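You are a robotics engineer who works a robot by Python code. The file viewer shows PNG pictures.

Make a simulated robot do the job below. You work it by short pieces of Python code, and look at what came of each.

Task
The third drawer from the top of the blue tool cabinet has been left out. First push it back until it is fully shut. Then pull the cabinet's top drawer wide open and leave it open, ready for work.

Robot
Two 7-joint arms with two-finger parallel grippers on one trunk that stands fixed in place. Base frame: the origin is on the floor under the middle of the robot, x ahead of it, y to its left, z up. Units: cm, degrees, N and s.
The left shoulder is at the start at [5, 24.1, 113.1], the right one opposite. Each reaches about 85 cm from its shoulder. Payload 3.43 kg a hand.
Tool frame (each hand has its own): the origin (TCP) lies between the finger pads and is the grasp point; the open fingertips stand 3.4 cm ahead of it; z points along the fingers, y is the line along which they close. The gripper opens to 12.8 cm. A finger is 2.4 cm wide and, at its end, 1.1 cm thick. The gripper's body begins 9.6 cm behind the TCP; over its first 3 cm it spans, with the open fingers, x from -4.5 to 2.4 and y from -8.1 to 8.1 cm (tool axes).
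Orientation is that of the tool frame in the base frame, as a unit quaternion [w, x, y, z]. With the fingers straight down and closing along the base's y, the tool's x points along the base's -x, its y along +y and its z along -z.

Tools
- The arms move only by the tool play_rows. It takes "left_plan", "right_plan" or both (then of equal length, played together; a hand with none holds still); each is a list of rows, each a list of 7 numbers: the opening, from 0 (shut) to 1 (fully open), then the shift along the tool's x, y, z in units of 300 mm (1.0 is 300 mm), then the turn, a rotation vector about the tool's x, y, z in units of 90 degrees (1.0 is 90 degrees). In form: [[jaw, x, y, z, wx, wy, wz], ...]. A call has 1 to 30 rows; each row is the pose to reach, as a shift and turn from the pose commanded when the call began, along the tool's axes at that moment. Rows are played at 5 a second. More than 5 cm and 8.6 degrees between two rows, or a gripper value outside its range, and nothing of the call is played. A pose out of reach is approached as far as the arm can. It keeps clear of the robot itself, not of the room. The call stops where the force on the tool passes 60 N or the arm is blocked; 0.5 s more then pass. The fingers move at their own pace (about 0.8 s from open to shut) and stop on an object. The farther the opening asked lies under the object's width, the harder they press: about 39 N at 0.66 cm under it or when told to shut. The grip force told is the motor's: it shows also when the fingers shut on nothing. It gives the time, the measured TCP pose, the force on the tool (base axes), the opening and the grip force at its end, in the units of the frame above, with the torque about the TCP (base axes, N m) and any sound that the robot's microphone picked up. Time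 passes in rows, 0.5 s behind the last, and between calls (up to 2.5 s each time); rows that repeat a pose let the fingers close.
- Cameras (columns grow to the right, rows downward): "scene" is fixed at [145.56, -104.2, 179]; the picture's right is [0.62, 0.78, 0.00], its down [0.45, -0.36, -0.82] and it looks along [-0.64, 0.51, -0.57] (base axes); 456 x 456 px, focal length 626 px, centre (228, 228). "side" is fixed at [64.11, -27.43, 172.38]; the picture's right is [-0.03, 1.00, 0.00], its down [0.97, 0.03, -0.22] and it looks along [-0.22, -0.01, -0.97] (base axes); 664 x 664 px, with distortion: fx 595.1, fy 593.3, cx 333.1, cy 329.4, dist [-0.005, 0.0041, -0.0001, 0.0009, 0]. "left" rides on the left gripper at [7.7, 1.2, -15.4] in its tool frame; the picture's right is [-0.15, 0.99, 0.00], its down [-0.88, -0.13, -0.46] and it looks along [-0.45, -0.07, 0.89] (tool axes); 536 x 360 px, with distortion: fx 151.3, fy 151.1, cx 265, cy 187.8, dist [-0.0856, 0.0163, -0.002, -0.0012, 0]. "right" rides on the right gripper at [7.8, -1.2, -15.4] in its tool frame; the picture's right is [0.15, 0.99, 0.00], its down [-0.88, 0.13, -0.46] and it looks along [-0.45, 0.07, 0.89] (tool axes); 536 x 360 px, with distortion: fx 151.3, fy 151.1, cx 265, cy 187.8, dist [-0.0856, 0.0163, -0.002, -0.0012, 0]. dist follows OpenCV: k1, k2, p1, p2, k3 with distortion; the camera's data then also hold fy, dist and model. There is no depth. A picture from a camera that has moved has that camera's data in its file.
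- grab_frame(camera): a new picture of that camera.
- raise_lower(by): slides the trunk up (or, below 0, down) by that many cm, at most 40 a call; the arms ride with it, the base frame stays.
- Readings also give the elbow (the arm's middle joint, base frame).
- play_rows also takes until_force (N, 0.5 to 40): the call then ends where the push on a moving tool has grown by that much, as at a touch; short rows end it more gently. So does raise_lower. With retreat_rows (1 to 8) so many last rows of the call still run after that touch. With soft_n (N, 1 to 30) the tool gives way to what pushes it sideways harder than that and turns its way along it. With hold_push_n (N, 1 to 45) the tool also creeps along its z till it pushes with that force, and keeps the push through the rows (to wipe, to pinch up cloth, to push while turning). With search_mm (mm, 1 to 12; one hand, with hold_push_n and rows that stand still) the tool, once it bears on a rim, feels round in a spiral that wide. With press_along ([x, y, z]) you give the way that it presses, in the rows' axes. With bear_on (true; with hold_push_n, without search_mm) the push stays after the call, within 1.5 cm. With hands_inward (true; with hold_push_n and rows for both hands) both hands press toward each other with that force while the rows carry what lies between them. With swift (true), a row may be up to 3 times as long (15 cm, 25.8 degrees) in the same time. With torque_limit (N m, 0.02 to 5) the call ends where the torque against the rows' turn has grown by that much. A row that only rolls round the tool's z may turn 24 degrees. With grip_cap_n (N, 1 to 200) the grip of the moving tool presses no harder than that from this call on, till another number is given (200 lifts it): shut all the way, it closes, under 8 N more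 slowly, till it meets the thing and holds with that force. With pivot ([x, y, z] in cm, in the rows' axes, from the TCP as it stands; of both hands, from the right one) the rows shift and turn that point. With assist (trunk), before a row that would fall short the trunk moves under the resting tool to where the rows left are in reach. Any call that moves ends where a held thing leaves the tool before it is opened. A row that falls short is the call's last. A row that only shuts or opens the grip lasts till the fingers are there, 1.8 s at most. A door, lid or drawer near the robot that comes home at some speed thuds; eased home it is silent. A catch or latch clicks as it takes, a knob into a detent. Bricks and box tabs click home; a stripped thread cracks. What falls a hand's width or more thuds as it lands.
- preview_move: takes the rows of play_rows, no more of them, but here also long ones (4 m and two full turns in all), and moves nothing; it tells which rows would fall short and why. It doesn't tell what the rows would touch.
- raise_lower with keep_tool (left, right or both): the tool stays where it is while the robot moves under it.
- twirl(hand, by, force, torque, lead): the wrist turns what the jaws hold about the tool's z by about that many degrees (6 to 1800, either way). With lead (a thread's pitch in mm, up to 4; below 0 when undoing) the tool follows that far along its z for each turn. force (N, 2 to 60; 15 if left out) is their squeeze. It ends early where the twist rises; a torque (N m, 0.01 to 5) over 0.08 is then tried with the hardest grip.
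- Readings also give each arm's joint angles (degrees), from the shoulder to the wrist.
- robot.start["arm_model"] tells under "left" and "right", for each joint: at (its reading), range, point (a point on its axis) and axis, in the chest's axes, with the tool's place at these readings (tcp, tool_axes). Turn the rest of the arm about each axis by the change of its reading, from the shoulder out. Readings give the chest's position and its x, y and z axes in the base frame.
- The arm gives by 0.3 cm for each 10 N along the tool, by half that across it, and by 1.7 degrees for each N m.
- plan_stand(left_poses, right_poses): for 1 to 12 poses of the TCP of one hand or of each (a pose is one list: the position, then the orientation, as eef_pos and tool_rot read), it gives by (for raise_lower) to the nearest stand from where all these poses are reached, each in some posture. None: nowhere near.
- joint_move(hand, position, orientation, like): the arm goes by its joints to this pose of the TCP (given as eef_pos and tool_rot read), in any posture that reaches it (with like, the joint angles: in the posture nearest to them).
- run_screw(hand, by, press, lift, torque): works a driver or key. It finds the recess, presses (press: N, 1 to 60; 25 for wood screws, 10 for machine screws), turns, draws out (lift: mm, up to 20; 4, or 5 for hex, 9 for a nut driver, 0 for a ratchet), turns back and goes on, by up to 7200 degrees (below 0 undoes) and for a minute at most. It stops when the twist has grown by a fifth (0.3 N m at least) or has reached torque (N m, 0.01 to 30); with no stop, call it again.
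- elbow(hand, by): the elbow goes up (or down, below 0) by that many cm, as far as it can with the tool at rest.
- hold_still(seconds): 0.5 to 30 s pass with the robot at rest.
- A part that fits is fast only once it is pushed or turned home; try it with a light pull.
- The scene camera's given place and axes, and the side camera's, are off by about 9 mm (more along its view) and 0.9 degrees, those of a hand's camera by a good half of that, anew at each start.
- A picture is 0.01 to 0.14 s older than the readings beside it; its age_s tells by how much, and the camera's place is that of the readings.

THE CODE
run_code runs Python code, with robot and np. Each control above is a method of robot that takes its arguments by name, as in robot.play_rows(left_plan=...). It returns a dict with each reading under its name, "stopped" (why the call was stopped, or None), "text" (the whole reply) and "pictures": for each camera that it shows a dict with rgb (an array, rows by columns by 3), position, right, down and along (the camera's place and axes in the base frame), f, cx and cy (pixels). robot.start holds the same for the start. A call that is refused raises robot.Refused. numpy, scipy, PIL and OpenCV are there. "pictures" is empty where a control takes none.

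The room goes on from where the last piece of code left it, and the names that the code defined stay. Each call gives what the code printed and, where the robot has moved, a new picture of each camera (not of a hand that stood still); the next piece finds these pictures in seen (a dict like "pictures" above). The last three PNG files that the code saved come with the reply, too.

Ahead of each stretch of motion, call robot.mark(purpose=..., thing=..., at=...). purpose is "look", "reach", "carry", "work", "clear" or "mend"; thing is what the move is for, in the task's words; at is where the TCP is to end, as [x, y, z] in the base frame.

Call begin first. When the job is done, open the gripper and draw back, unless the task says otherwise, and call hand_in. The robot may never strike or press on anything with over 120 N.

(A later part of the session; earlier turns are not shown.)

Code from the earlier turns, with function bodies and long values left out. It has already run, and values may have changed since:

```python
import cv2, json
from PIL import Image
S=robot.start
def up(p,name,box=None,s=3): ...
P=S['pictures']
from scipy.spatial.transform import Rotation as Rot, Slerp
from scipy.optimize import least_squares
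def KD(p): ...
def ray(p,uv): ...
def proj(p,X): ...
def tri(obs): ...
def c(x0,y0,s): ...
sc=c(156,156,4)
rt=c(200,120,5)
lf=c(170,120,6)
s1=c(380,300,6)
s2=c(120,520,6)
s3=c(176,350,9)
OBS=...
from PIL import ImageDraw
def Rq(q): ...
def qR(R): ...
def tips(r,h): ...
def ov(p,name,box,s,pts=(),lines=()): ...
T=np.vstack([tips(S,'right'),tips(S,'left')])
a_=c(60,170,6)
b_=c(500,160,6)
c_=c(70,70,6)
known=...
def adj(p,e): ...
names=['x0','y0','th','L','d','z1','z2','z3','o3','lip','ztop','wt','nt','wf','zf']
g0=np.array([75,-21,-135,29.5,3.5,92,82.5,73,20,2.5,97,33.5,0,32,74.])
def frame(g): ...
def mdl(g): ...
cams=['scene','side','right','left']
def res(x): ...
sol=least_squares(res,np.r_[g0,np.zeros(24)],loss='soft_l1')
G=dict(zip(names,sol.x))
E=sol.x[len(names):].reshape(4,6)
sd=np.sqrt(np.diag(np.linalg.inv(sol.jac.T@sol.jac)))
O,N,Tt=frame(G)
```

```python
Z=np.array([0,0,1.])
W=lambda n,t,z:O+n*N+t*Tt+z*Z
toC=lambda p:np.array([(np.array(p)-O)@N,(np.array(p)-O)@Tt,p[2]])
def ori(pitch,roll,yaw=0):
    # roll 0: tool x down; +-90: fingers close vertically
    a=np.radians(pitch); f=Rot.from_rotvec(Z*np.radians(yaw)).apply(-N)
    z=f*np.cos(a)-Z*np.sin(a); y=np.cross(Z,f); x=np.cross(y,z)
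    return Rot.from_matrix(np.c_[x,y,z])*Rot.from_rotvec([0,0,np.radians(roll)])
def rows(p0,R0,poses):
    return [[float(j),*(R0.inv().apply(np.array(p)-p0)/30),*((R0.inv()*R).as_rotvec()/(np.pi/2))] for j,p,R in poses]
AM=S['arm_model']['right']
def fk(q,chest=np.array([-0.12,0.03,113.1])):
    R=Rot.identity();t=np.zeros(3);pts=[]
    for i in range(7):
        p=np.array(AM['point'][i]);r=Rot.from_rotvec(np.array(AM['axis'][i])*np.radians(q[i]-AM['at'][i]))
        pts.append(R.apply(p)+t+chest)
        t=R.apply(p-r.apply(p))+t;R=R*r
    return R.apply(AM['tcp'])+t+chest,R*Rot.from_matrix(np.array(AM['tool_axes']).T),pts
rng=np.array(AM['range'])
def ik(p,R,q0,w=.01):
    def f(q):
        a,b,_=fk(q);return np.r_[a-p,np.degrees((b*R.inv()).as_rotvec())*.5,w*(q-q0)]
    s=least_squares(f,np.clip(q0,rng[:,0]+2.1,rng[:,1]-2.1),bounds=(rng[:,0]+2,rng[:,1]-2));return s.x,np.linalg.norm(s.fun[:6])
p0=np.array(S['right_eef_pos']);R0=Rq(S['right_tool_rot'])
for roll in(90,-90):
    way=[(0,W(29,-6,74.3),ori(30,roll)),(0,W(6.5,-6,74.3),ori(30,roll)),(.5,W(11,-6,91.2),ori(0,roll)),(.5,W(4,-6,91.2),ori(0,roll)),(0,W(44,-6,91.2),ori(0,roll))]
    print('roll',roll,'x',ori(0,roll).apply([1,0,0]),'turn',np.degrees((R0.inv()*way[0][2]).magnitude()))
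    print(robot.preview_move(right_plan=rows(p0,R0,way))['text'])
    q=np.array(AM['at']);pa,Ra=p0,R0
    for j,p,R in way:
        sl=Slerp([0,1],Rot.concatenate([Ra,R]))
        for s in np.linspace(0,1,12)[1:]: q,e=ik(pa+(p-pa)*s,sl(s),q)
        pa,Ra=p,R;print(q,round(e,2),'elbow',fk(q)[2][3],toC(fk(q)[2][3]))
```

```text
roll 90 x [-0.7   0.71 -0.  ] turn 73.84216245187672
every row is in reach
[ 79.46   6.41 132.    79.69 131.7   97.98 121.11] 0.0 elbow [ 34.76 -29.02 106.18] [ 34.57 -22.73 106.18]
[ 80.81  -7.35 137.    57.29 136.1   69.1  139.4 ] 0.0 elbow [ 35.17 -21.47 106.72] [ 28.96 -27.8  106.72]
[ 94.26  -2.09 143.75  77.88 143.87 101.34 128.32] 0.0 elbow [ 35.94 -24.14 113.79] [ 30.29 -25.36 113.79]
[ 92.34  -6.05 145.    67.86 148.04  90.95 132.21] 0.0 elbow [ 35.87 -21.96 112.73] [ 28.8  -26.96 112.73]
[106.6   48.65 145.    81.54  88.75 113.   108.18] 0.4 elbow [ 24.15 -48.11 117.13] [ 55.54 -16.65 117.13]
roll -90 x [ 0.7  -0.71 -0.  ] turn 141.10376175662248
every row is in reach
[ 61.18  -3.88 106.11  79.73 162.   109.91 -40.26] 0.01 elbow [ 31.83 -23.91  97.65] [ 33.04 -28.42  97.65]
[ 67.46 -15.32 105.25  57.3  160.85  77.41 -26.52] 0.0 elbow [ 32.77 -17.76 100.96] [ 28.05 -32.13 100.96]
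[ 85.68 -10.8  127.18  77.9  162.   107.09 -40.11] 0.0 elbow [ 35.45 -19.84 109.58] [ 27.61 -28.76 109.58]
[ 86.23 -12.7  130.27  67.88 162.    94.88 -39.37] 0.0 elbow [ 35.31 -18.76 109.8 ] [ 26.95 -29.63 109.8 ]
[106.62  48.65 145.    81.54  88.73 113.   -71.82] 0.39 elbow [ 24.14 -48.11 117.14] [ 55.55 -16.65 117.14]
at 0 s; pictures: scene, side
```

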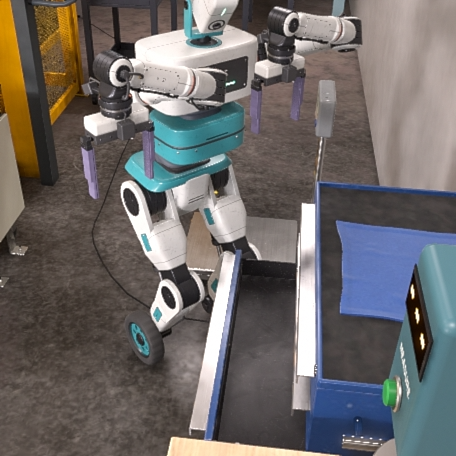

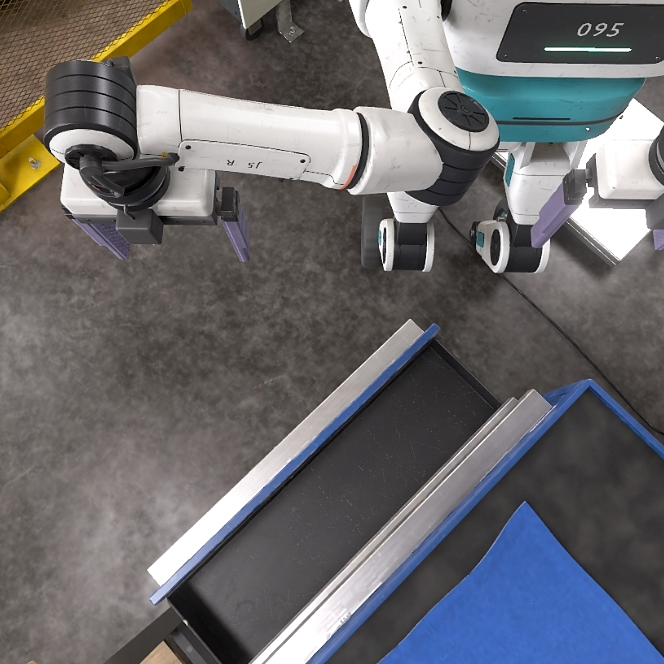

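```python
mid=rng.mean(1);half=(rng[:,1]-rng[:,0])/2
def ik2(p,R,q0):
    def f(q):
        a,b,_=fk(q);m=np.maximum(0,20-(half-abs(q-mid)))
        return np.r_[a-p,np.degrees((b*R.inv()).as_rotvec())*.5,.01*(q-q0),.0008*m*m]
    s=least_squares(f,np.clip(q0,rng[:,0]+1.1,rng[:,1]-1.1),bounds=(rng[:,0]+1,rng[:,1]-1));return s.x,np.linalg.norm(s.fun[:6])
for t,yaw in((0,-15),(0,-20),(-4,-15),(-4,-10),(0,-25)):
    way=[(0,W(29,t,74.3),ori(30,90,yaw)),(0,W(6.5,t,74.3),ori(30,90,yaw)),(.5,W(11,t,91.2),ori(0,90,yaw)),(.5,W(4,t,91.2),ori(0,90,yaw)),(0,W(24,t,91.2),ori(0,90,yaw)),(0,W(44,t,91.2),ori(0,90,yaw)),(0,W(50,t,91.2),ori(0,90,yaw))]
    print(t,yaw,robot.preview_move(right_plan=rows(p0,R0,way))['text'])
    q=np.array(AM['at']);pa,Ra=p0,R0
    for j,p,R in way:
        sl=Slerp([0,1],Rot.concatenate([Ra,R]))
        for s in np.linspace(0,1,6)[1:]: q,e=ik2(pa+(p-pa)*s,sl(s),q)
        pa,Ra=p,R;print('  ',q.round(),round(e,2),'elbow',toC(fk(q)[2][3]),'wrist',toC(fk(q)[2][5]))
C={n:adj(P[n],e) for n,e in zip(cams,E)}
def onz(p,uv,z): o,d=ray(p,uv);return o+d*(z-o[2])/d[2]
def onn(p,uv,n): o,d=ray(p,uv);return o+d*(n-(o-O)@N)/(d@N)
print('back corner',toC(onz(C['right'],rt(1232,866),96.4)))
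print('front1 top corner',toC(onn(C['right'],rt(1078,511),0)),'front1 bottom',toC(onn(C['right'],rt(968,425),0)))
```

```text
0 -15 every row is in reach
   [ 82.   9. 136.  78. 138.  87. 128.] 0.01 elbow [ 35.35 -21.89 107.3 ] wrist [48.74 -5.3  86.11]
   [ 78.  -8. 133.  53. 147.  58. 147.] 0.01 elbow [ 29.11 -28.01 105.59] wrist [26.25 -5.3  86.1 ]
   [ 93.  -4. 141.  77. 159.  92. 132.] 0.01 elbow [ 29.48 -26.2  113.15] wrist [33.8  -6.1  91.21]
   [ 91.  -7. 143.  67. 161.  80. 133.] 0.02 elbow [ 28.35 -27.5  112.26] wrist [26.8  -6.1  91.21]
   [ 93.   7. 138.  87. 150. 109. 129.] 0.01 elbow [ 34.03 -22.15 113.19] wrist [46.79 -6.11 91.2 ]
   [102.  45. 144.  82. 110. 112. 115.] 0.02 elbow [ 53.29 -16.37 116.05] wrist [66.79 -6.12 91.23]
   [106.  57. 145.  75.  99. 110. 116.] 0.03 elbow [ 59.63 -17.22 115.88] wrist [72.79 -6.13 91.24]
0 -20 every row is in reach
   [ 82.   6. 136.  82. 143.  85. 129.] 0.01 elbow [ 34.18 -22.64 107.61] wrist [48.2  -7.   86.11]
   [ 80. -10. 135.  58. 151.  55. 145.] 0.0 elbow [ 28.07 -29.01 106.44] wrist [25.71 -7.   86.1 ]
   [ 95.  -6. 144.  82. 162.  89. 129.] 0.03 elbow [ 28.87 -26.9  114.23] wrist [33.19 -8.05 91.22]
   [ 94.  -9. 146.  71. 163.  77. 130.] 0.64 elbow [ 27.92 -28.03 113.5 ] wrist [26.41 -7.51 91.59]
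   [ 94.   5. 139.  92. 154. 107. 127.] 0.01 elbow [ 33.18 -22.8  113.97] wrist [46.17 -8.07 91.21]
   [104.  43. 143.  87. 114. 111. 112.] 0.02 elbow [ 52.61 -16.43 116.72] wrist [66.17 -8.08 91.22]
   [109.  56. 143.  81. 101. 107. 113.] 0.02 elbow [ 59.68 -17.36 116.95] wrist [72.17 -8.08 91.23]
-4 -15 every row is in reach
   [ 83.   4. 137.  88. 141.  91. 123.] 0.01 elbow [ 33.34 -23.24 107.84] wrist [48.74 -9.29 86.11]
   [ 82. -14. 136.  66. 150.  61. 140.] 0.0 elbow [ 26.81 -30.43 107.47] wrist [26.25 -9.29 86.1 ]
   [ 95.  -9. 143.  87. 160.  96. 128.] 0.02 elbow [ 27.81 -28.21 114.45] wrist [ 33.8  -10.09  91.21]
   [ 95. -12. 146.  77. 163.  84. 129.] 0.03 elbow [ 26.72 -29.67 114.02] wrist [ 26.81 -10.08  91.22]
   [ 96.   4. 140.  97. 148. 113. 123.] 0.02 elbow [ 32.9  -23.05 114.52] wrist [ 46.79 -10.1   91.21]
   [109.  47. 144.  91. 101. 110. 105.] 0.02 elbow [ 54.94 -16.73 118.05] wrist [ 66.79 -10.11  91.22]
   [119.  62. 141.  85.  86. 104. 108.] 0.02 elbow [ 63.05 -18.62 118.36] wrist [ 72.8  -10.12  91.22]
-4 -10 every row is in reach
   [ 82.   7. 136.  84. 136.  92. 122.] 0.01 elbow [ 34.38 -22.5  107.62] wrist [49.13 -7.55 86.11]
   [ 80. -11. 134.  62. 146.  64. 142.] 0.0 elbow [ 27.67 -29.46 106.66] wrist [26.63 -7.56 86.1 ]
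   [ 93.  -8. 140.  83. 157.  98. 131.] 0.01 elbow [ 28.34 -27.5  113.39] wrist [34.24 -8.09 91.21]
   [ 93. -11. 142.  73. 160.  87. 132.] 0.02 elbow [ 27.23 -28.93 112.87] wrist [27.25 -8.09 91.21]
   [ 95.   7. 140.  92. 142. 113. 122.] 0.02 elbow [ 34.2  -22.06 114.42] wrist [47.23 -8.09 91.21]
   [107.  48. 145.  86.  98. 111. 108.] 0.02 elbow [ 55.24 -16.66 117.43] wrist [67.24 -8.11 91.23]
   [115.  62. 144.  79.  84. 106. 110.] 0.03 elbow [ 62.72 -18.35 117.47] wrist [73.24 -8.12 91.23]
0 -25 right hand would fall short: row 3, 4, 5 (row 3: joint 3, 5 at its end (1 is at the shoulder); short by 1.0 cm and 3.0 degrees; another posture of the arm reaches the last pose; with assist the robot looks for a place from which the rows are in reach)
   [ 83.   4. 136.  86. 148.  84. 129.] 0.01 elbow [ 33.03 -23.48 107.87] wrist [47.52 -8.64 86.11]
   [ 82. -12. 137.  62. 155.  51. 143.] 0.01 elbow [ 27.26 -29.82 107.31] wrist [25.03 -8.64 86.1 ]
   [ 97.  -7. 146.  85. 163.  86. 127.] 1.11 elbow [ 28.67 -27.24 115.43] wrist [32.93 -9.03 91.89]
   [ 96.  -9. 146.  73. 163.  75. 130.] 2.51 elbow [ 27.67 -28.39 114.57] wrist [26.37 -7.75 92.75]
   [ 96.   3. 142.  96. 157. 105. 125.] 0.01 elbow [ 32.6  -23.32 114.91] wrist [45.39 -9.97 91.21]
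   [105.  42. 143.  92. 118. 110. 111.] 0.02 elbow [ 51.73 -16.49 117.2 ] wrist [65.38 -9.98 91.22]
   [112.  56. 142.  86. 104. 106. 110.] 0.02 elbow [ 59.48 -17.43 117.8 ] wrist [71.39 -9.98 91.22]
back corner [-45.58 -34.15  96.4 ]
front1 top corner [  0.   -31.65  92.83] front1 bottom [ -0.   -31.69  83.29]
at 0 s; pictures: scene, side
```

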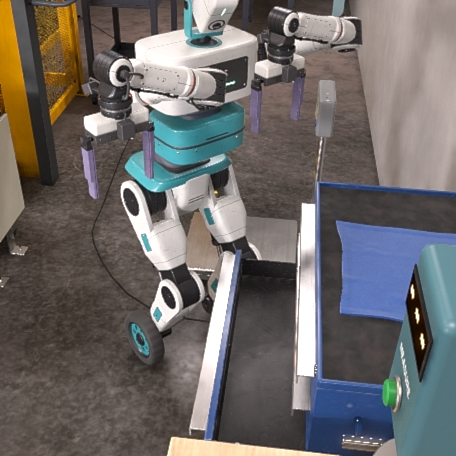

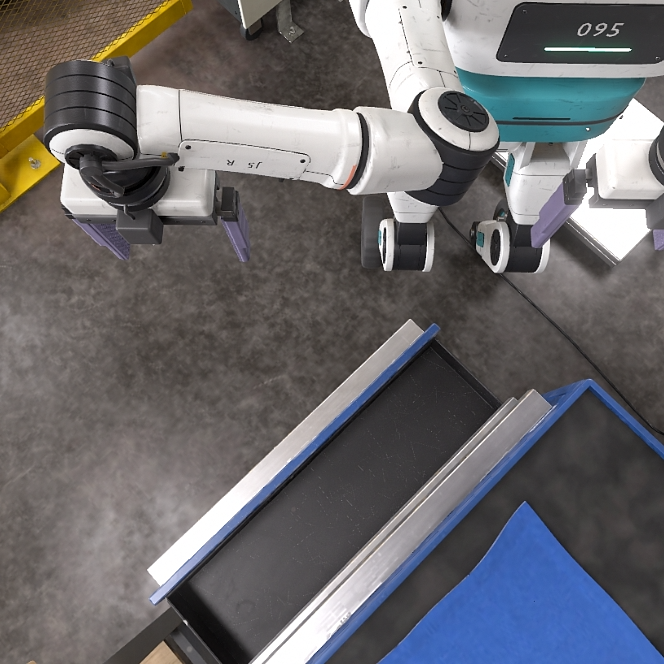

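```python
cur=dict(p=p0.copy(),R=R0,j=1.)
def rep(r):
    print(r['stopped'],'| tcpC',toC(r['right_eef_pos']),'F(n,t,z)',np.array([N,Tt,Z])@np.array(r['right_ft_force']))
    print(r['text'])
def play(poses,**k):
    r=robot.play_rows(right_plan=rows(cur['p'],cur['R'],poses),**k)
    if r['stopped'] or 'soft_n' in k: cur.update(p=np.array(r['right_eef_pos']),R=Rq(r['right_tool_rot']),j=poses[-1][0])
    else: cur.update(j=poses[-1][0],p=np.array(poses[-1][1]),R=poses[-1][2])
    rep(r);return r
def curve(ctrl,R,j,n,js=(0,.6)):
    sl=Slerp([0,1],Rot.concatenate([cur['R'],R]));out=[]
    for i in range(1,n+1):
        u=i/n;s=(1-np.cos(np.pi*u))/2
        pts=[cur['p']]+list(ctrl)
        while len(pts)>1: pts=[a+(b-a)*s for a,b in zip(pts,pts[1:])]
        out.append((cur['j']+(j-cur['j'])*np.clip((u-js[0])/(js[1]-js[0]),0,1),pts[0],sl(min(s,1))))
    return out
Rp=ori(30,90,-10)
path=curve([W(40,-4,90),W(38,-3,74),W(29.5,-3,73.6)],Rp,0,17)
print(robot.preview_move(right_plan=rows(cur['p'],cur['R'],path))['text'])
robot.mark(purpose='reach',thing='third drawer of the blue tool cabinet',at=path[-1][1].tolist())
r=play(path)
```

```text
every row is in reach
None | tcpC [29.33 -2.98 73.48] F(n,t,z) [0.28 0.   0.  ]
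time_s: 3.9
left_eef_pos: [37.34, 0.81, 111.14]
left_tool_rot: [-0.001, -0.001, 1.0, 0.0]
left_ft_force: [-0.7, -0.2, -0.6]
left_torque: [0.01, -0.01, -0.06]
left_finger_gap: 12.81
left_gripper_force: 0.1
left_joint angles: [113.3, 12.9, -76.9, 91.7, -65.7, 106.4, -94.9]
left_elbow: [33.33, 29.13, 125.49]
right_eef_pos: [52.38, -39.35, 73.48]
right_tool_rot: [0.23, 0.4, 0.768, 0.444]
right_ft_force: [-0.2, -0.2, 0.0]
right_torque: [0.04, 0.06, -0.02]
right_finger_gap: 0.0
right_gripper_force: 30.4
right_joint angles: [81.1, 8.8, 136.7, 80.0, 134.9, 91.0, 123.0]
right_elbow: [34.69, -30.25, 106.51]
right joints allow a turn about the tool's z of: [50.0, -310.0]
trunk travel left (down, up): [-30.2, 9.9]
chest position: [-0.12, 0.03, 113.22]
chest axes: [[1.0, 0.0, 0.0], [0.0, 1.0, 0.0], [0.0, 0.0, 1.0]]
at 4 s; pictures: scene, right, side
```

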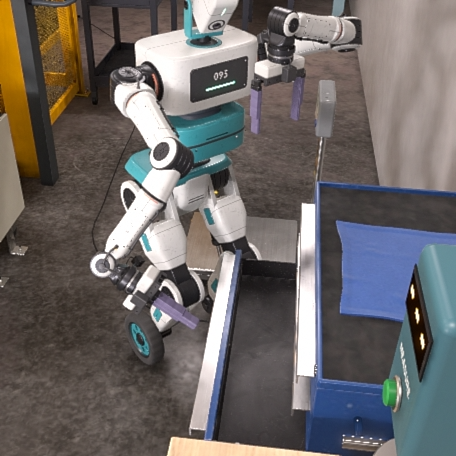

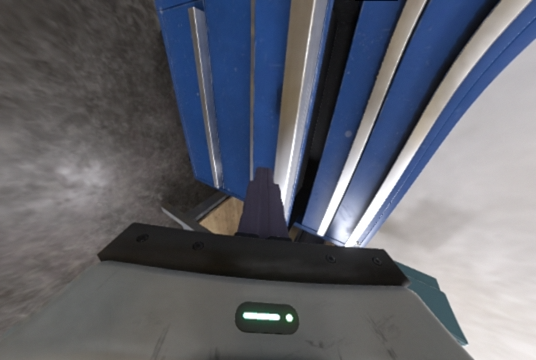

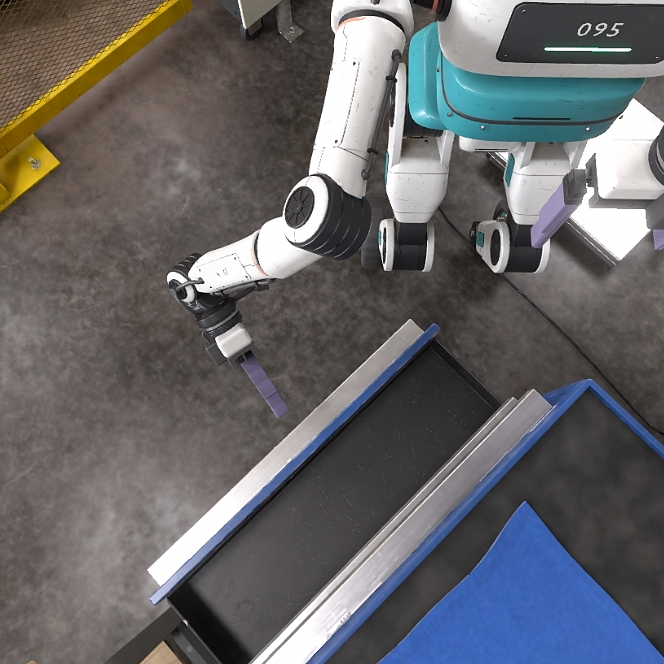

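```python
def hl(o,z):
    L=G['L'];return [(W(o+a,-L,z-b),W(o+a,L,z-b)) for a,b in((0,0),(G['d'],0),(G['d'],G['lip']))]
P1=dict(seen)
cr=adj(seen['right'],np.zeros(6))
ov(cr,'a.png',(220,0,480,250),5,tips(r,'right'),hl(G['o3'],G['z3'])+hl(0,G['z2'])+hl(0,G['z1']))
ov(adj(seen['scene'],E[0]),'b.png',(140,260,260,380),8,tips(r,'right'),hl(G['o3'],G['z3']))
```

```text
at 4 s; pictures: a.png, b.png
```

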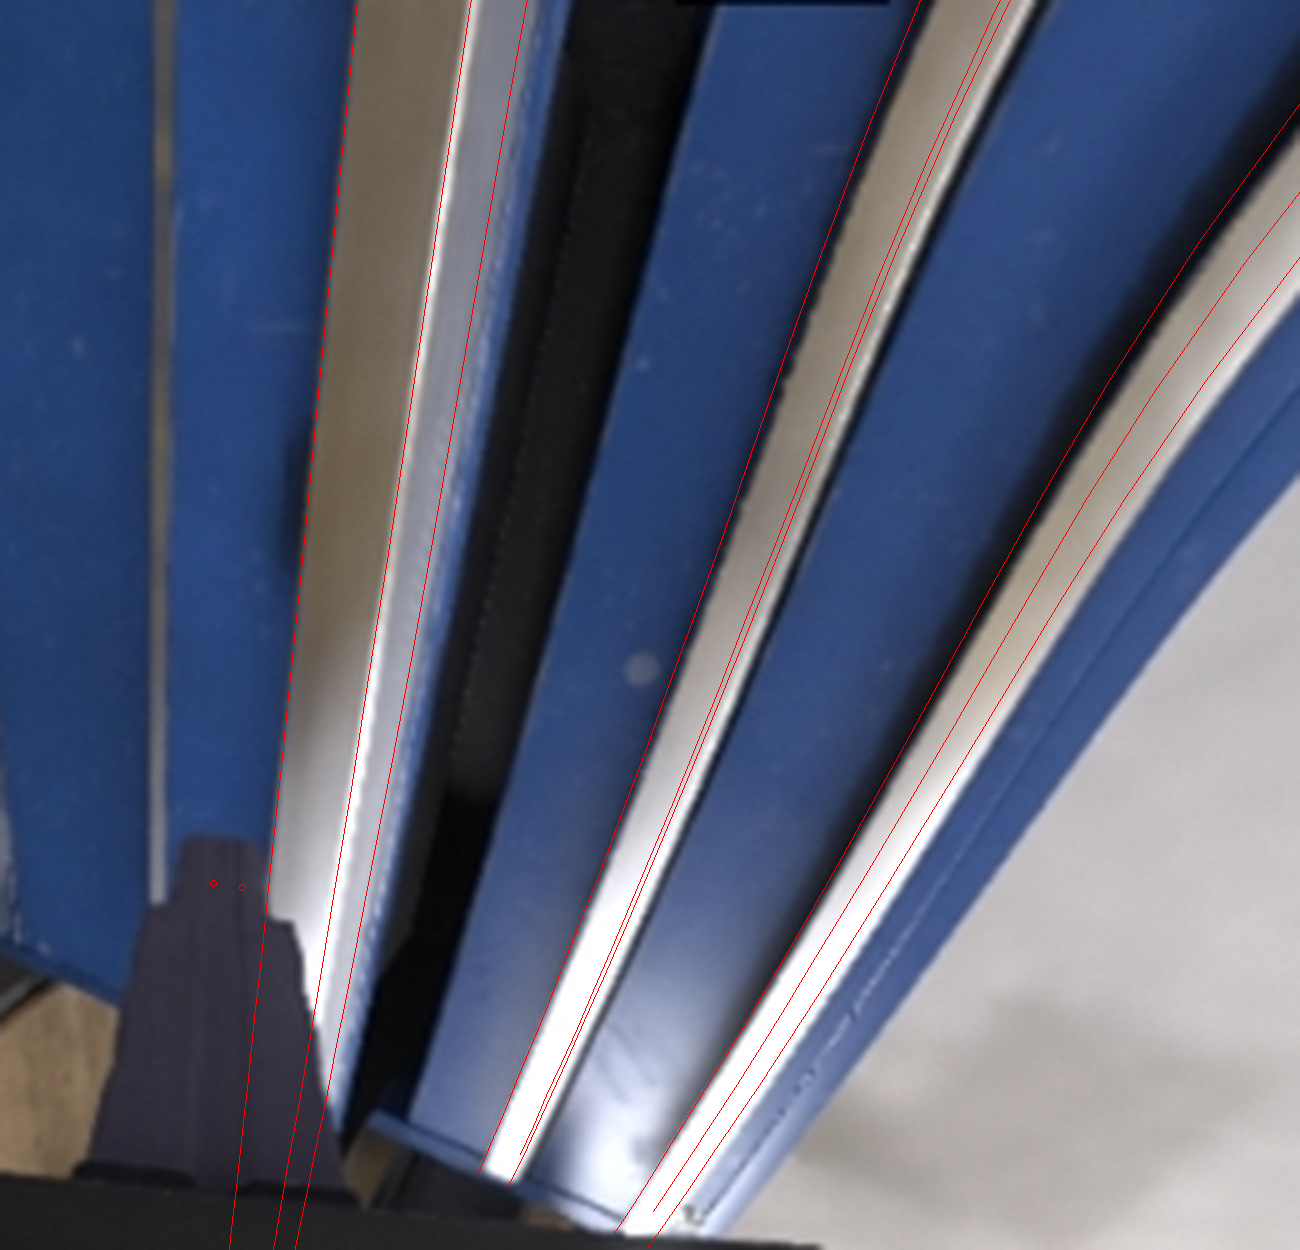

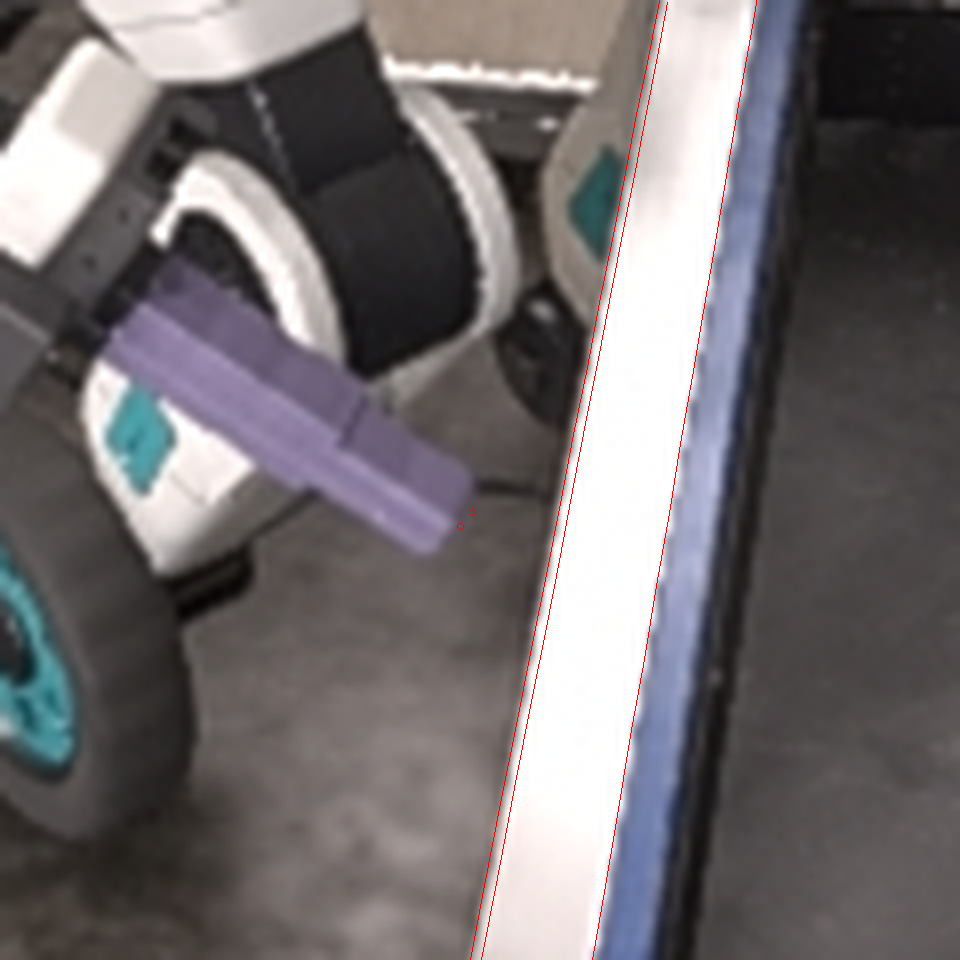

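```python
st=np.array([.5,.7,.7,.6,.6,.7,.9,1.1,1.3,1.4,1.4,1.4,1.4,1.4,1.3,1.2,1.1,.9,.8,.6,.4])
ns=29.5-np.cumsum(st);print(ns[-1])
path=[(0,W(n,-3,73.75 if i==0 else 73.85),Rp) for i,n in enumerate(ns)]
robot.mark(purpose='work',thing='third drawer of the blue tool cabinet',at=W(6.8,-3,73.85).tolist())
r=play(path)
```

```text
9.099999999999998
None | tcpC [ 9.24 -2.92 73.71] F(n,t,z) [ 2.12 -0.13 -1.7 ]
time_s: 8.4
left_eef_pos: [37.35, 0.8, 111.14]
left_tool_rot: [-0.001, -0.001, 1.0, 0.0]
left_ft_force: [-0.6, 0.1, -1.0]
left_torque: [0.04, -0.03, 0.01]
left_finger_gap: 12.81
left_gripper_force: 0.0
left_joint angles: [113.2, 12.9, -76.9, 91.8, -65.8, 106.3, -94.9]
left_elbow: [33.33, 29.13, 125.49]
right_eef_pos: [66.69, -25.24, 73.71]
right_tool_rot: [0.228, 0.4, 0.769, 0.443]
right_ft_force: [-1.6, -1.4, -1.7]
right_torque: [-0.09, 0.04, 0.03]
right_finger_gap: 0.0
right_gripper_force: 30.8
right_joint angles: [82.1, -6.6, 139.0, 62.6, 141.4, 65.7, 137.9]
right_elbow: [35.47, -21.95, 107.3]
right joints allow a turn about the tool's z of: [30.0, -320.0]
trunk travel left (down, up): [-30.2, 9.9]
chest position: [-0.12, 0.01, 113.24]
chest axes: [[1.0, 0.0, 0.0], [0.0, 1.0, 0.0002], [0.0, -0.0002, 1.0]]
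at 8 s; pictures: scene, right, side
```

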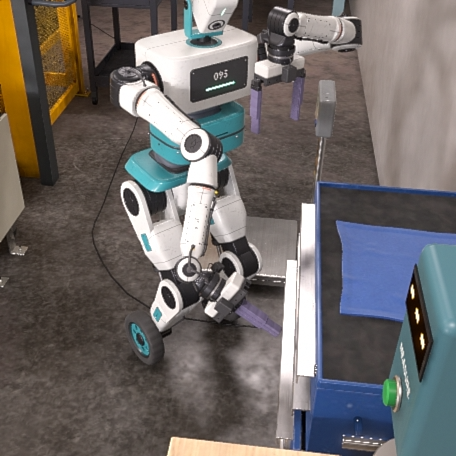

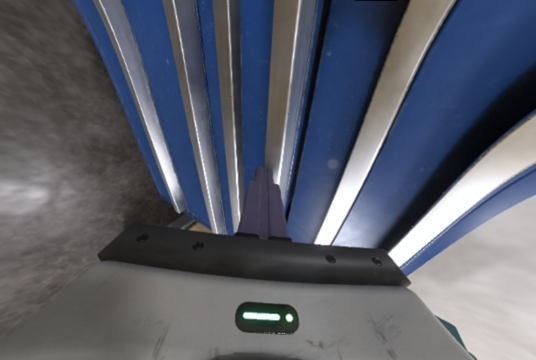

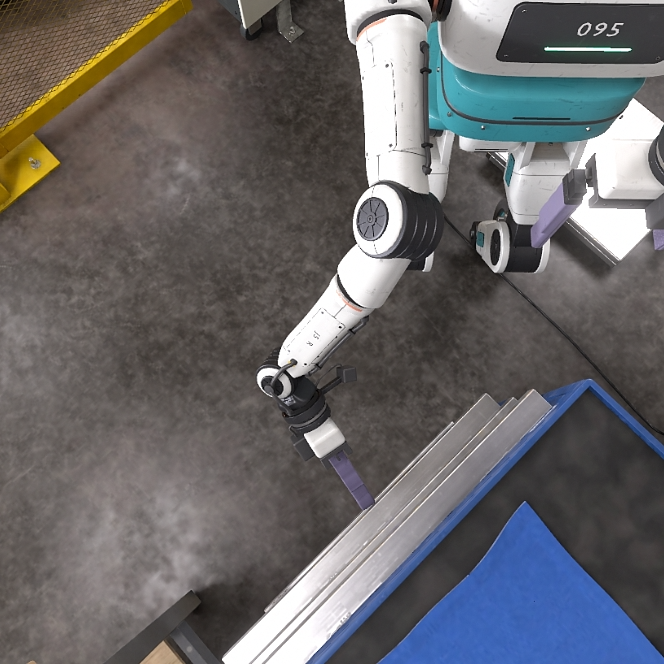

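```python
P2=dict(seen)
path=[(0,W(n,-3,73.9),Rp) for n in np.arange(8.75,5.4,-.35)]
r=play(path,until_force=22)
P3=dict(seen) if not r['pictures'] else r['pictures']
```

```text
stopped in row 10 (right hand): the force on the tool changed by as much as was asked; the commanded pose now lies on the row's line, as far along as the tool got | tcpC [ 6.68 -3.   73.82] F(n,t,z) [ 3.33 -0.77  1.4 ]
time_s: 11.3
left_eef_pos: [37.31, 0.8, 111.16]
left_tool_rot: [-0.001, -0.001, 1.0, 0.0]
left_ft_force: [0.4, -0.3, 0.5]
left_torque: [0.0, 0.01, -0.01]
left_finger_gap: 12.81
left_gripper_force: 0.0
left_joint angles: [113.2, 12.9, -76.9, 91.8, -65.7, 106.4, -94.9]
left_elbow: [33.14, 29.16, 125.61]
right_eef_pos: [68.45, -23.38, 73.82]
right_tool_rot: [0.23, 0.399, 0.768, 0.445]
right_ft_force: [-2.9, -1.8, 1.4]
right_torque: [0.02, 0.02, 0.02]
right_finger_gap: 0.0
right_gripper_force: 30.4
right_joint angles: [81.2, -7.0, 139.4, 57.9, 141.1, 62.1, 140.0]
right_elbow: [35.28, -21.77, 107.0]
right joints allow a turn about the tool's z of: [30.0, -320.0]
trunk travel left (down, up): [-30.2, 9.9]
chest position: [-0.16, 0.01, 113.24]
chest axes: [[1.0, 0.0, 0.0005], [0.0, 1.0, 0.0002], [-0.0005, -0.0002, 1.0]]
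heard: click
stopped in row 10 (right hand): the force on the tool changed by as much as was asked; the commanded pose now lies on the row's line, as far along as the tool got
at 11 s; pictures: scene, right, side
```

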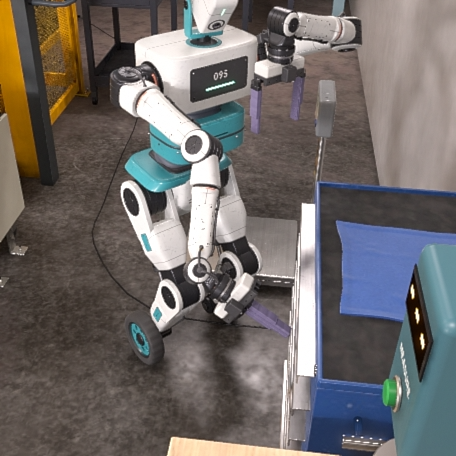

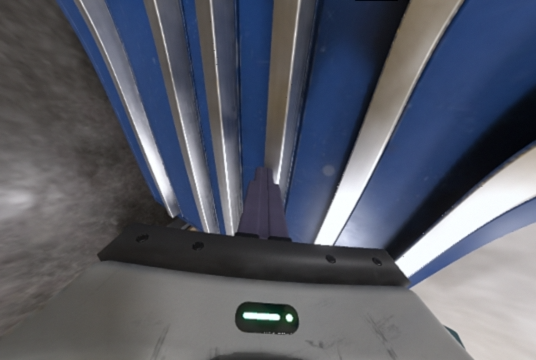

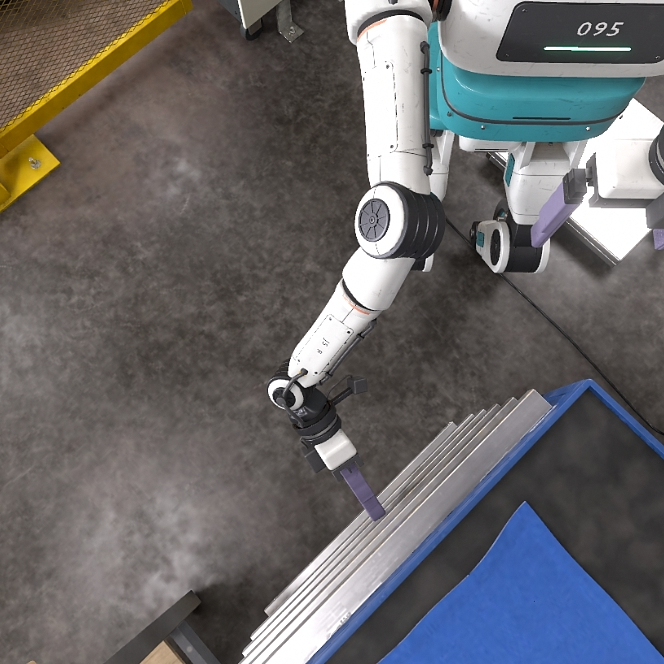

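```python
P3=dict(seen)
L=hl(0,G['z3'])+hl(0,83.3)+hl(0,92.8)
ov(adj(seen['side'],E[1]),'a.png',(420,370,580,490),8,(),[(W(G['d'],-G['L'],25),W(G['d'],-G['L'],93))])
ov(seen['right'],'b.png',(236,0,536,300),4,(),L)
ov(adj(seen['scene'],E[0]),'c.png',(260,340,340,456),8,(),[(W(G['d'],G['L'],25),W(G['d'],G['L'],93))])
a_=c(220,0,5)
for uv in[(1085,450),(1185,450),(897,750),(985,750)]: print(toC(onn(P1['right'],a_(*uv),3.3)))
```

```text
[  3.3  -15.05  90.56]
[  3.3  -15.2   92.94]
[ 3.3  -4.34 89.97]
[ 3.3  -5.12 92.77]
at 11 s; pictures: a.png, b.png, c.png
```

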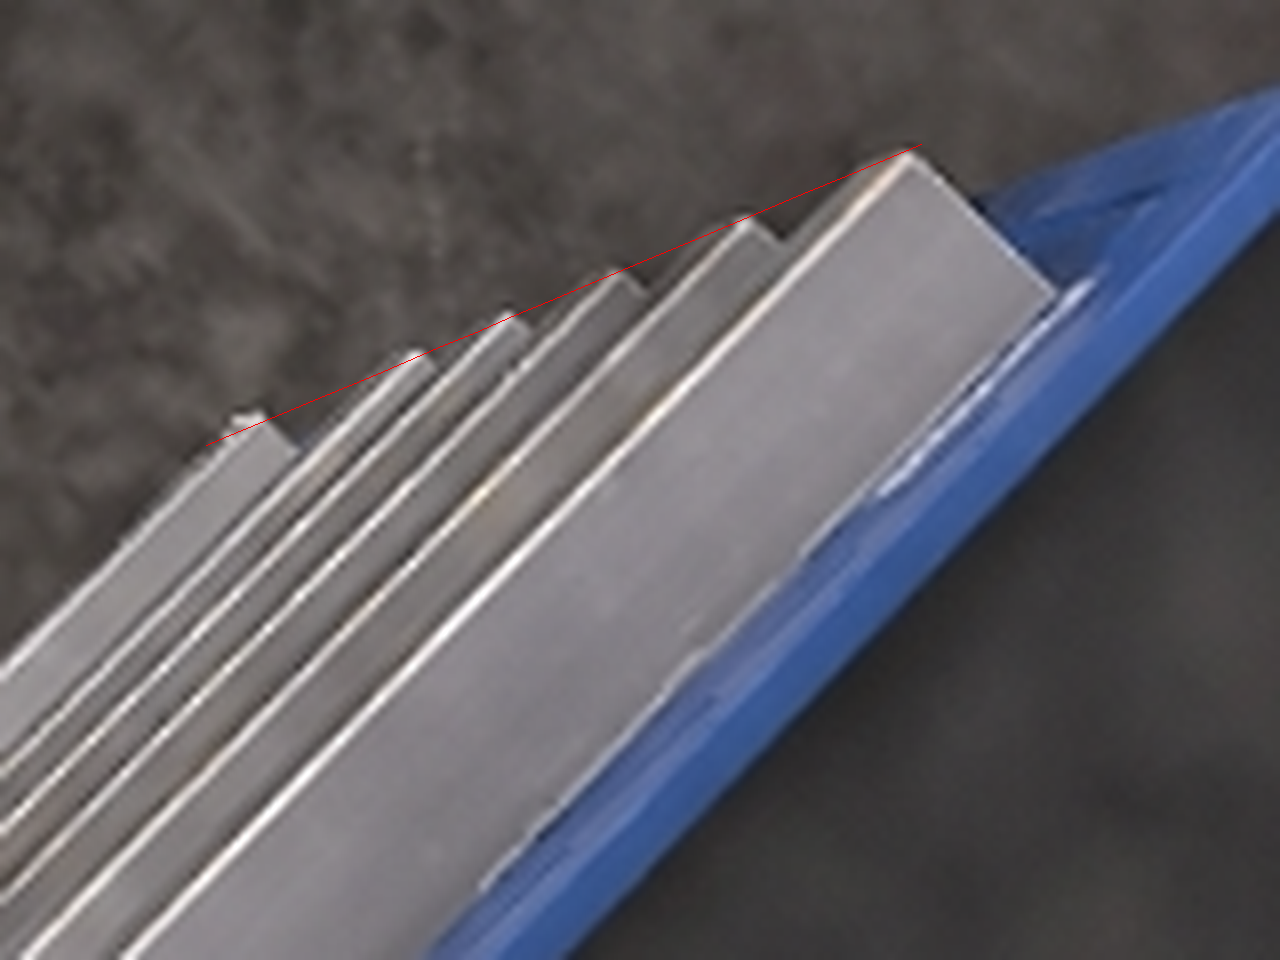

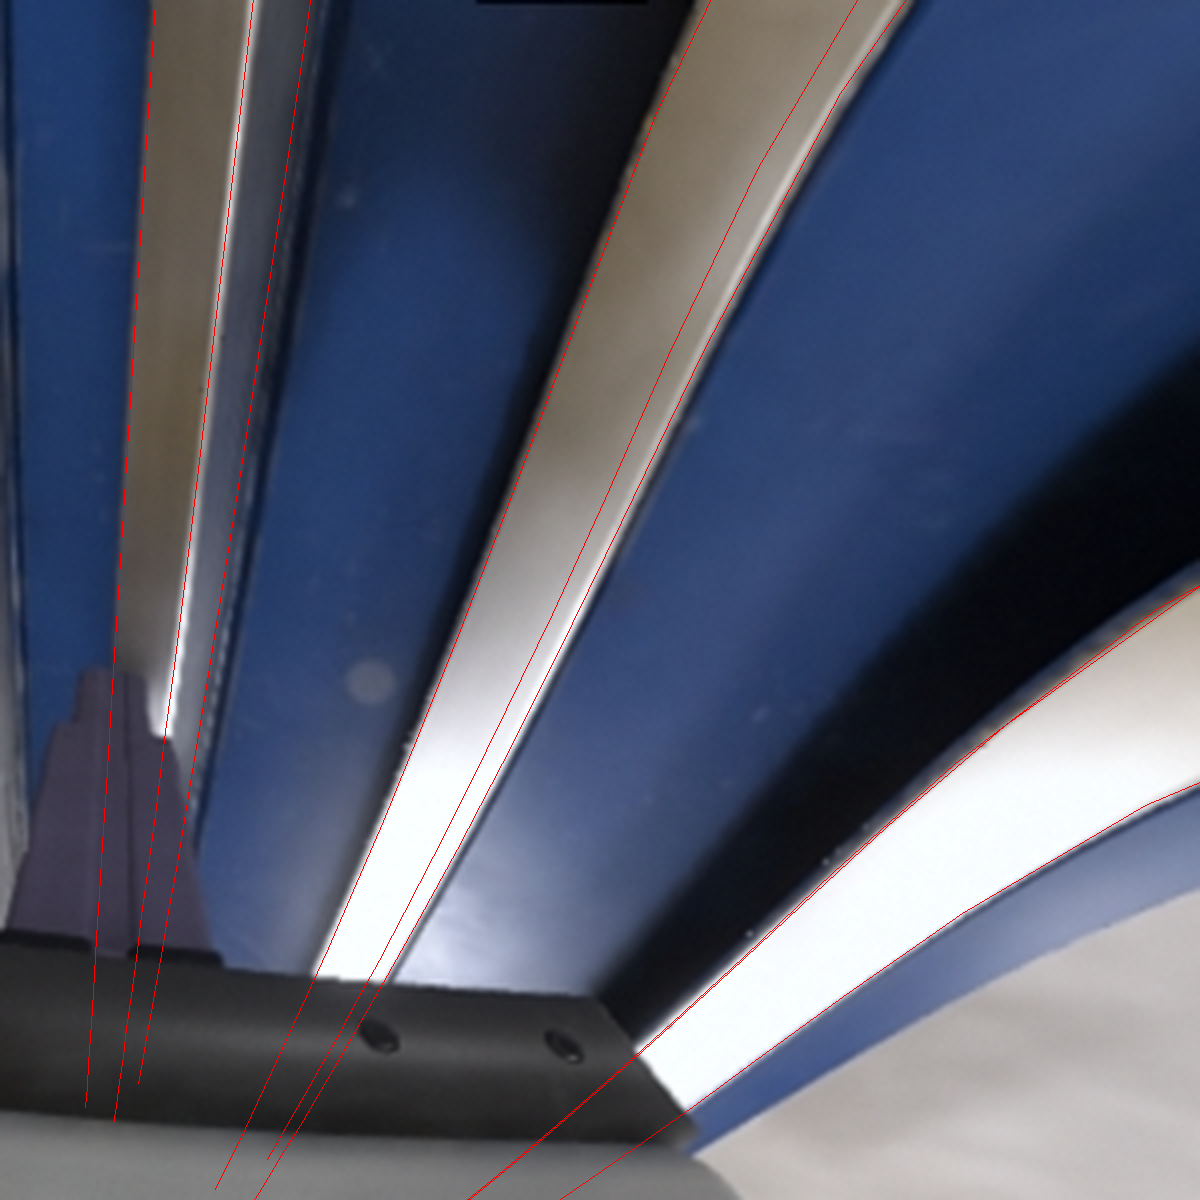

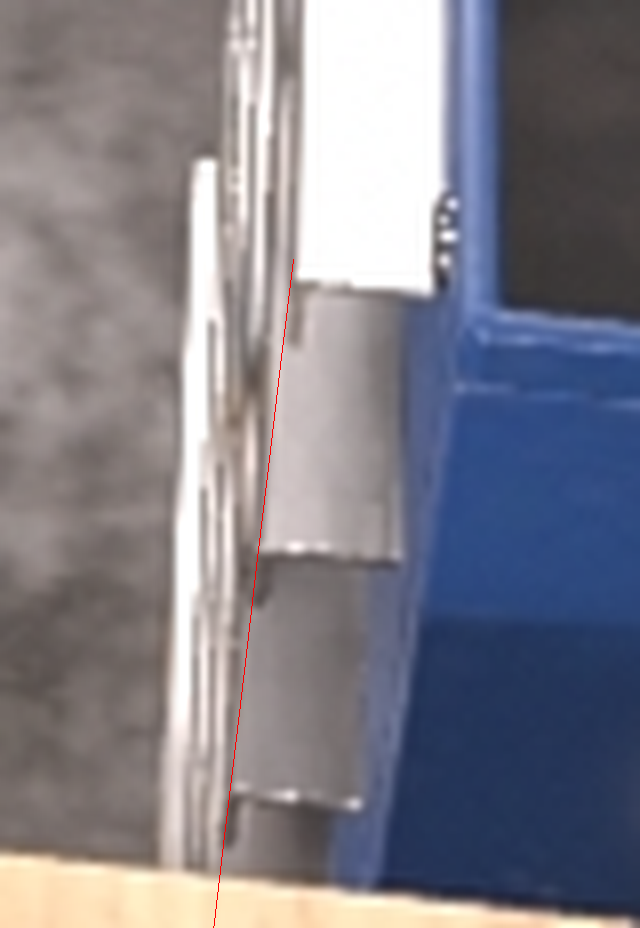

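```python
Rg=ori(0,90,-10)
def curve2(ctrl,R,j,n,js,rs):
    base=curve(ctrl,R,j,n,js);sl=Slerp([0,1],Rot.concatenate([cur['R'],R]))
    return [(b[0],b[1],sl((1-np.cos(np.pi*np.clip(((i+1)/n-rs[0])/(rs[1]-rs[0]),0,1)))/2)) for i,b in enumerate(base)]
path=curve2([W(16,-3,74.5),W(13,-2,92),W(14,-2,91.8),W(10,-2,91.7),W(4.2,-2,91.7)],Rg,.5,18,(.15,.55),(.05,.7))
for j,p,R in path: print(round(j,2),toC(p),[toC(p+R.apply([0,s*j*6.4,3.4]))[[0,2]] for s in(-1,1)])
pv=robot.preview_move(right_plan=rows(cur['p'],cur['R'],path+[(0,W(n,-2,91.7),Rg) for n in(10,20,30,40,47)]))['text'];print(pv)
if pv.startswith('every'):
    robot.mark(purpose='reach',thing='top drawer handle',at=path[-1][1].tolist())
    r=play(path)
```

```text
0.0 [ 7.02 -3.   73.86] [array([ 4.12, 72.16]), array([ 4.12, 72.16])]
0.0 [ 7.97 -2.99 74.07] [array([ 5.05, 72.41]), array([ 5.05, 72.41])]
0.02 [ 9.29 -2.96 74.7 ] [array([ 6.38, 73.01]), array([ 6.26, 73.25])]
0.09 [10.68 -2.89 76.01] [array([ 7.88, 74.05]), array([ 7.4, 75.1])]
0.16 [11.88 -2.78 78.08] [array([ 9.14, 75.87]), array([ 8.39, 77.77])]
0.23 [12.72 -2.63 80.74] [array([ 9.98, 78.3 ]), array([ 9.09, 81.09])]
0.3 [13.15 -2.47 83.65] [array([10.35, 80.97]), array([ 9.44, 84.68])]
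0.37 [13.18 -2.31 86.37] [array([10.28, 83.46]), array([ 9.47, 88.1 ])]
0.44 [12.84 -2.19 88.58] [array([ 9.82, 85.41]), array([ 9.2 , 90.98])]
0.5 [12.18 -2.1  90.12] [array([ 9.03, 86.72]), array([ 8.64, 93.11])]
0.5 [11.22 -2.04 91.04] [array([ 7.95, 87.76]), array([ 7.8 , 94.15])]
0.5 [10.03 -2.02 91.48] [array([ 6.69, 88.27]), array([ 6.67, 94.67])]
0.5 [ 8.68 -2.   91.65] [array([ 5.33, 88.45]), array([ 5.33, 94.85])]
0.5 [ 7.31 -2.   91.7 ] [array([ 3.96, 88.5 ]), array([ 3.96, 94.9 ])]
0.5 [ 6.05 -2.   91.7 ] [array([ 2.71, 88.5 ]), array([ 2.71, 94.9 ])]
0.5 [ 5.06 -2.   91.7 ] [array([ 1.71, 88.5 ]), array([ 1.71, 94.9 ])]
0.5 [ 4.42 -2.   91.7 ] [array([ 1.07, 88.5 ]), array([ 1.07, 94.9 ])]
0.5 [ 4.2 -2.  91.7] [array([ 0.85, 88.5 ]), array([ 0.85, 94.9 ])]
every row is in reach
None | tcpC [ 4.04 -2.05 91.77] F(n,t,z) [-0.28 -0.57  0.  ]
time_s: 15.3
left_eef_pos: [37.35, 0.81, 111.14]
left_tool_rot: [-0.001, -0.001, 1.0, 0.0]
left_ft_force: [-0.4, 0.2, 0.4]
left_torque: [-0.03, -0.03, 0.01]
left_finger_gap: 12.81
left_gripper_force: 0.1
left_joint angles: [113.5, 12.8, -76.8, 91.4, -65.6, 106.6, -95.0]
left_elbow: [32.89, 28.99, 125.46]
right_eef_pos: [70.99, -22.2, 91.77]
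right_tool_rot: [0.328, 0.331, 0.627, 0.625]
right_ft_force: [-0.2, 0.6, 0.0]
right_torque: [0.02, 0.0, 0.01]
right_finger_gap: 6.41
right_gripper_force: 0.0
right_joint angles: [94.0, -7.2, 145.0, 70.0, 155.6, 84.0, 132.0]
right_elbow: [35.84, -21.14, 113.59]
right joints allow a turn about the tool's z of: [40.0, -310.0]
trunk travel left (down, up): [-30.2, 9.9]
chest position: [-0.0, 0.05, 112.82]
chest axes: [[1.0, 0.0, 0.0], [0.0, 1.0, 0.0], [0.0, 0.0, 1.0]]
at 15 s; pictures: scene, right, side
```

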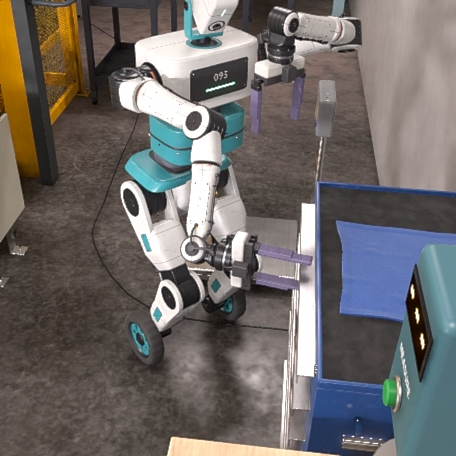

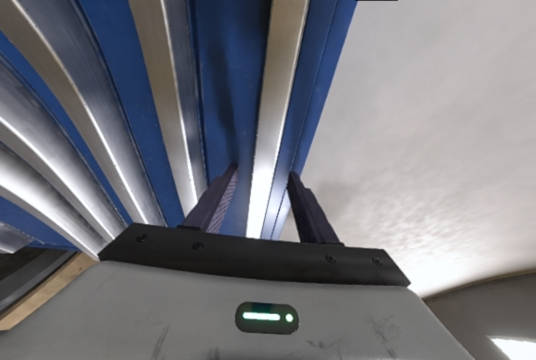

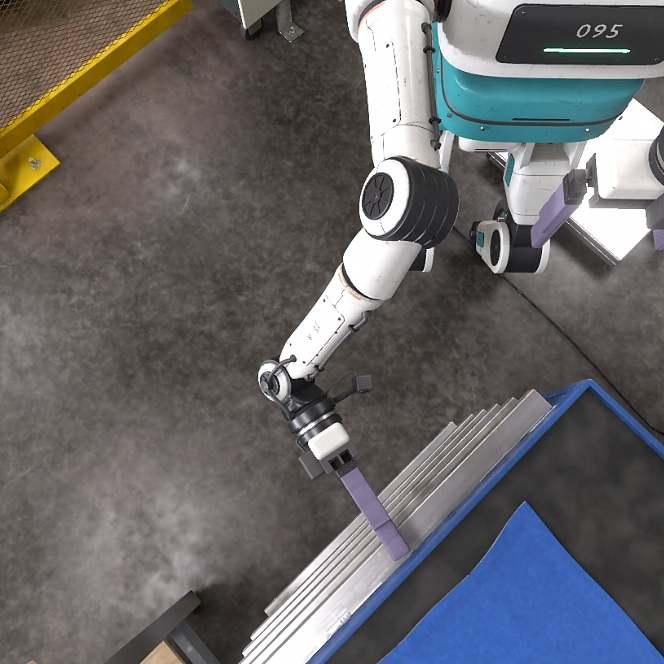

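```python
r=play([(0,cur['p'],cur['R'])])
```

```text
None | tcpC [ 4.05 -2.13 91.56] F(n,t,z) [-0.7  -2.12 -4.5 ]
time_s: 17.1
left_eef_pos: [37.27, 0.73, 111.28]
left_tool_rot: [-0.001, -0.001, 1.0, 0.0]
left_ft_force: [-0.1, 0.6, -1.2]
left_mean force: [0.05, -0.05, -0.1]
left_torque: [0.0, -0.01, 0.02]
left_finger_gap: 12.81
left_gripper_force: 0.0
left_joint angles: [113.5, 12.8, -76.8, 91.4, -65.6, 106.6, -95.0]
left_elbow: [32.89, 28.99, 125.46]
right_eef_pos: [70.93, -22.15, 91.56]
right_tool_rot: [0.33, 0.331, 0.626, 0.624]
right_ft_force: [-1.0, 2.0, -4.5]
right_mean force: [-0.31, 0.36, -0.75]
right_torque: [0.07, -0.22, -0.03]
right_finger_gap: 2.41
right_gripper_force: 39.7
right_joint angles: [94.0, -7.2, 145.1, 70.2, 155.8, 84.2, 131.7]
right_elbow: [36.04, -21.21, 113.4]
right joints allow a turn about the tool's z of: [40.0, -310.0]
trunk travel left (down, up): [-30.2, 9.9]
chest position: [-0.02, -0.04, 112.81]
chest axes: [[1.0, 0.0, -0.0012], [0.0, 1.0, 0.0003], [0.0012, -0.0003, 1.0]]
at 17 s; pictures: scene, right, side
```

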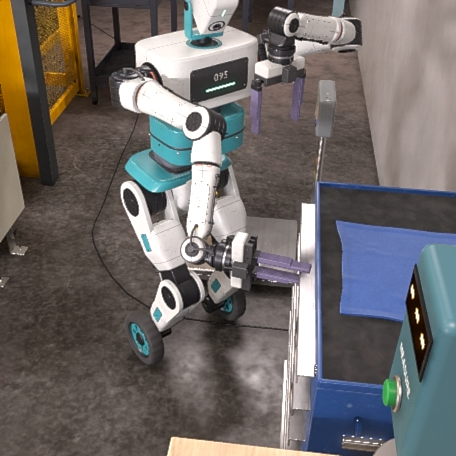

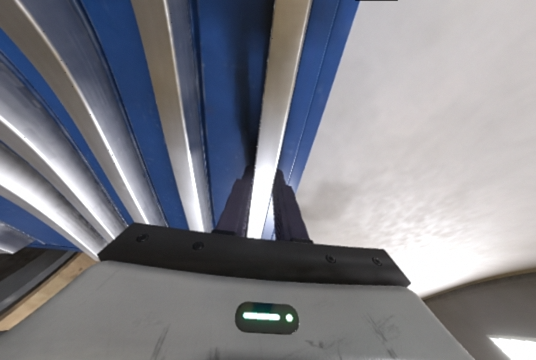

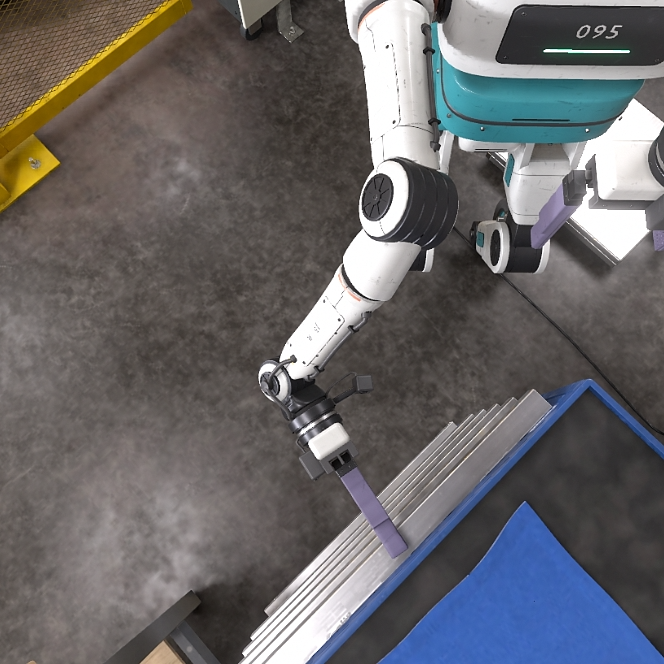

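```python
st=np.array([.3,.4,.5,.6,.8,1.0,1.2]+[1.4]*11+[1.1,.8,.5])
ns=4.2+np.cumsum(st);print(ns[-1])
path=[(0,W(n,-2,91.7),Rg) for n in ns]
robot.mark(purpose='work',thing='top drawer of the blue tool cabinet',at=W(40,-2,91.7).tolist())
r=play(path,soft_n=12)
```

```text
26.799999999999997
None | tcpC [26.54 -1.99 91.56] F(n,t,z) [-4.39  2.53 -9.4 ]
time_s: 21.7
left_eef_pos: [37.46, 0.77, 111.17]
left_tool_rot: [-0.002, -0.001, 1.0, 0.0]
left_ft_force: [-0.1, -0.5, -0.6]
left_torque: [0.01, 0.01, 0.03]
left_finger_gap: 12.81
left_gripper_force: 0.0
left_joint angles: [113.4, 12.8, -76.8, 91.4, -65.6, 106.6, -95.0]
left_elbow: [32.89, 28.99, 125.46]
right_eef_pos: [55.06, -38.09, 91.56]
right_tool_rot: [0.33, 0.33, 0.625, 0.625]
right_ft_force: [4.9, 1.3, -9.4]
right_torque: [0.08, -0.1, -0.03]
right_finger_gap: 2.4
right_gripper_force: 39.0
right_joint angles: [93.9, 9.4, 136.3, 89.9, 143.2, 115.8, 125.8]
right_elbow: [35.24, -30.43, 113.55]
right joints allow a turn about the tool's z of: [50.0, -290.0]
trunk travel left (down, up): [-30.2, 9.9]
chest position: [0.16, -0.06, 112.71]
chest axes: [[1.0, 0.0, -0.0019], [0.0, 1.0, 0.0011], [0.0019, -0.0011, 1.0]]
at 22 s; pictures: scene, right, side
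```

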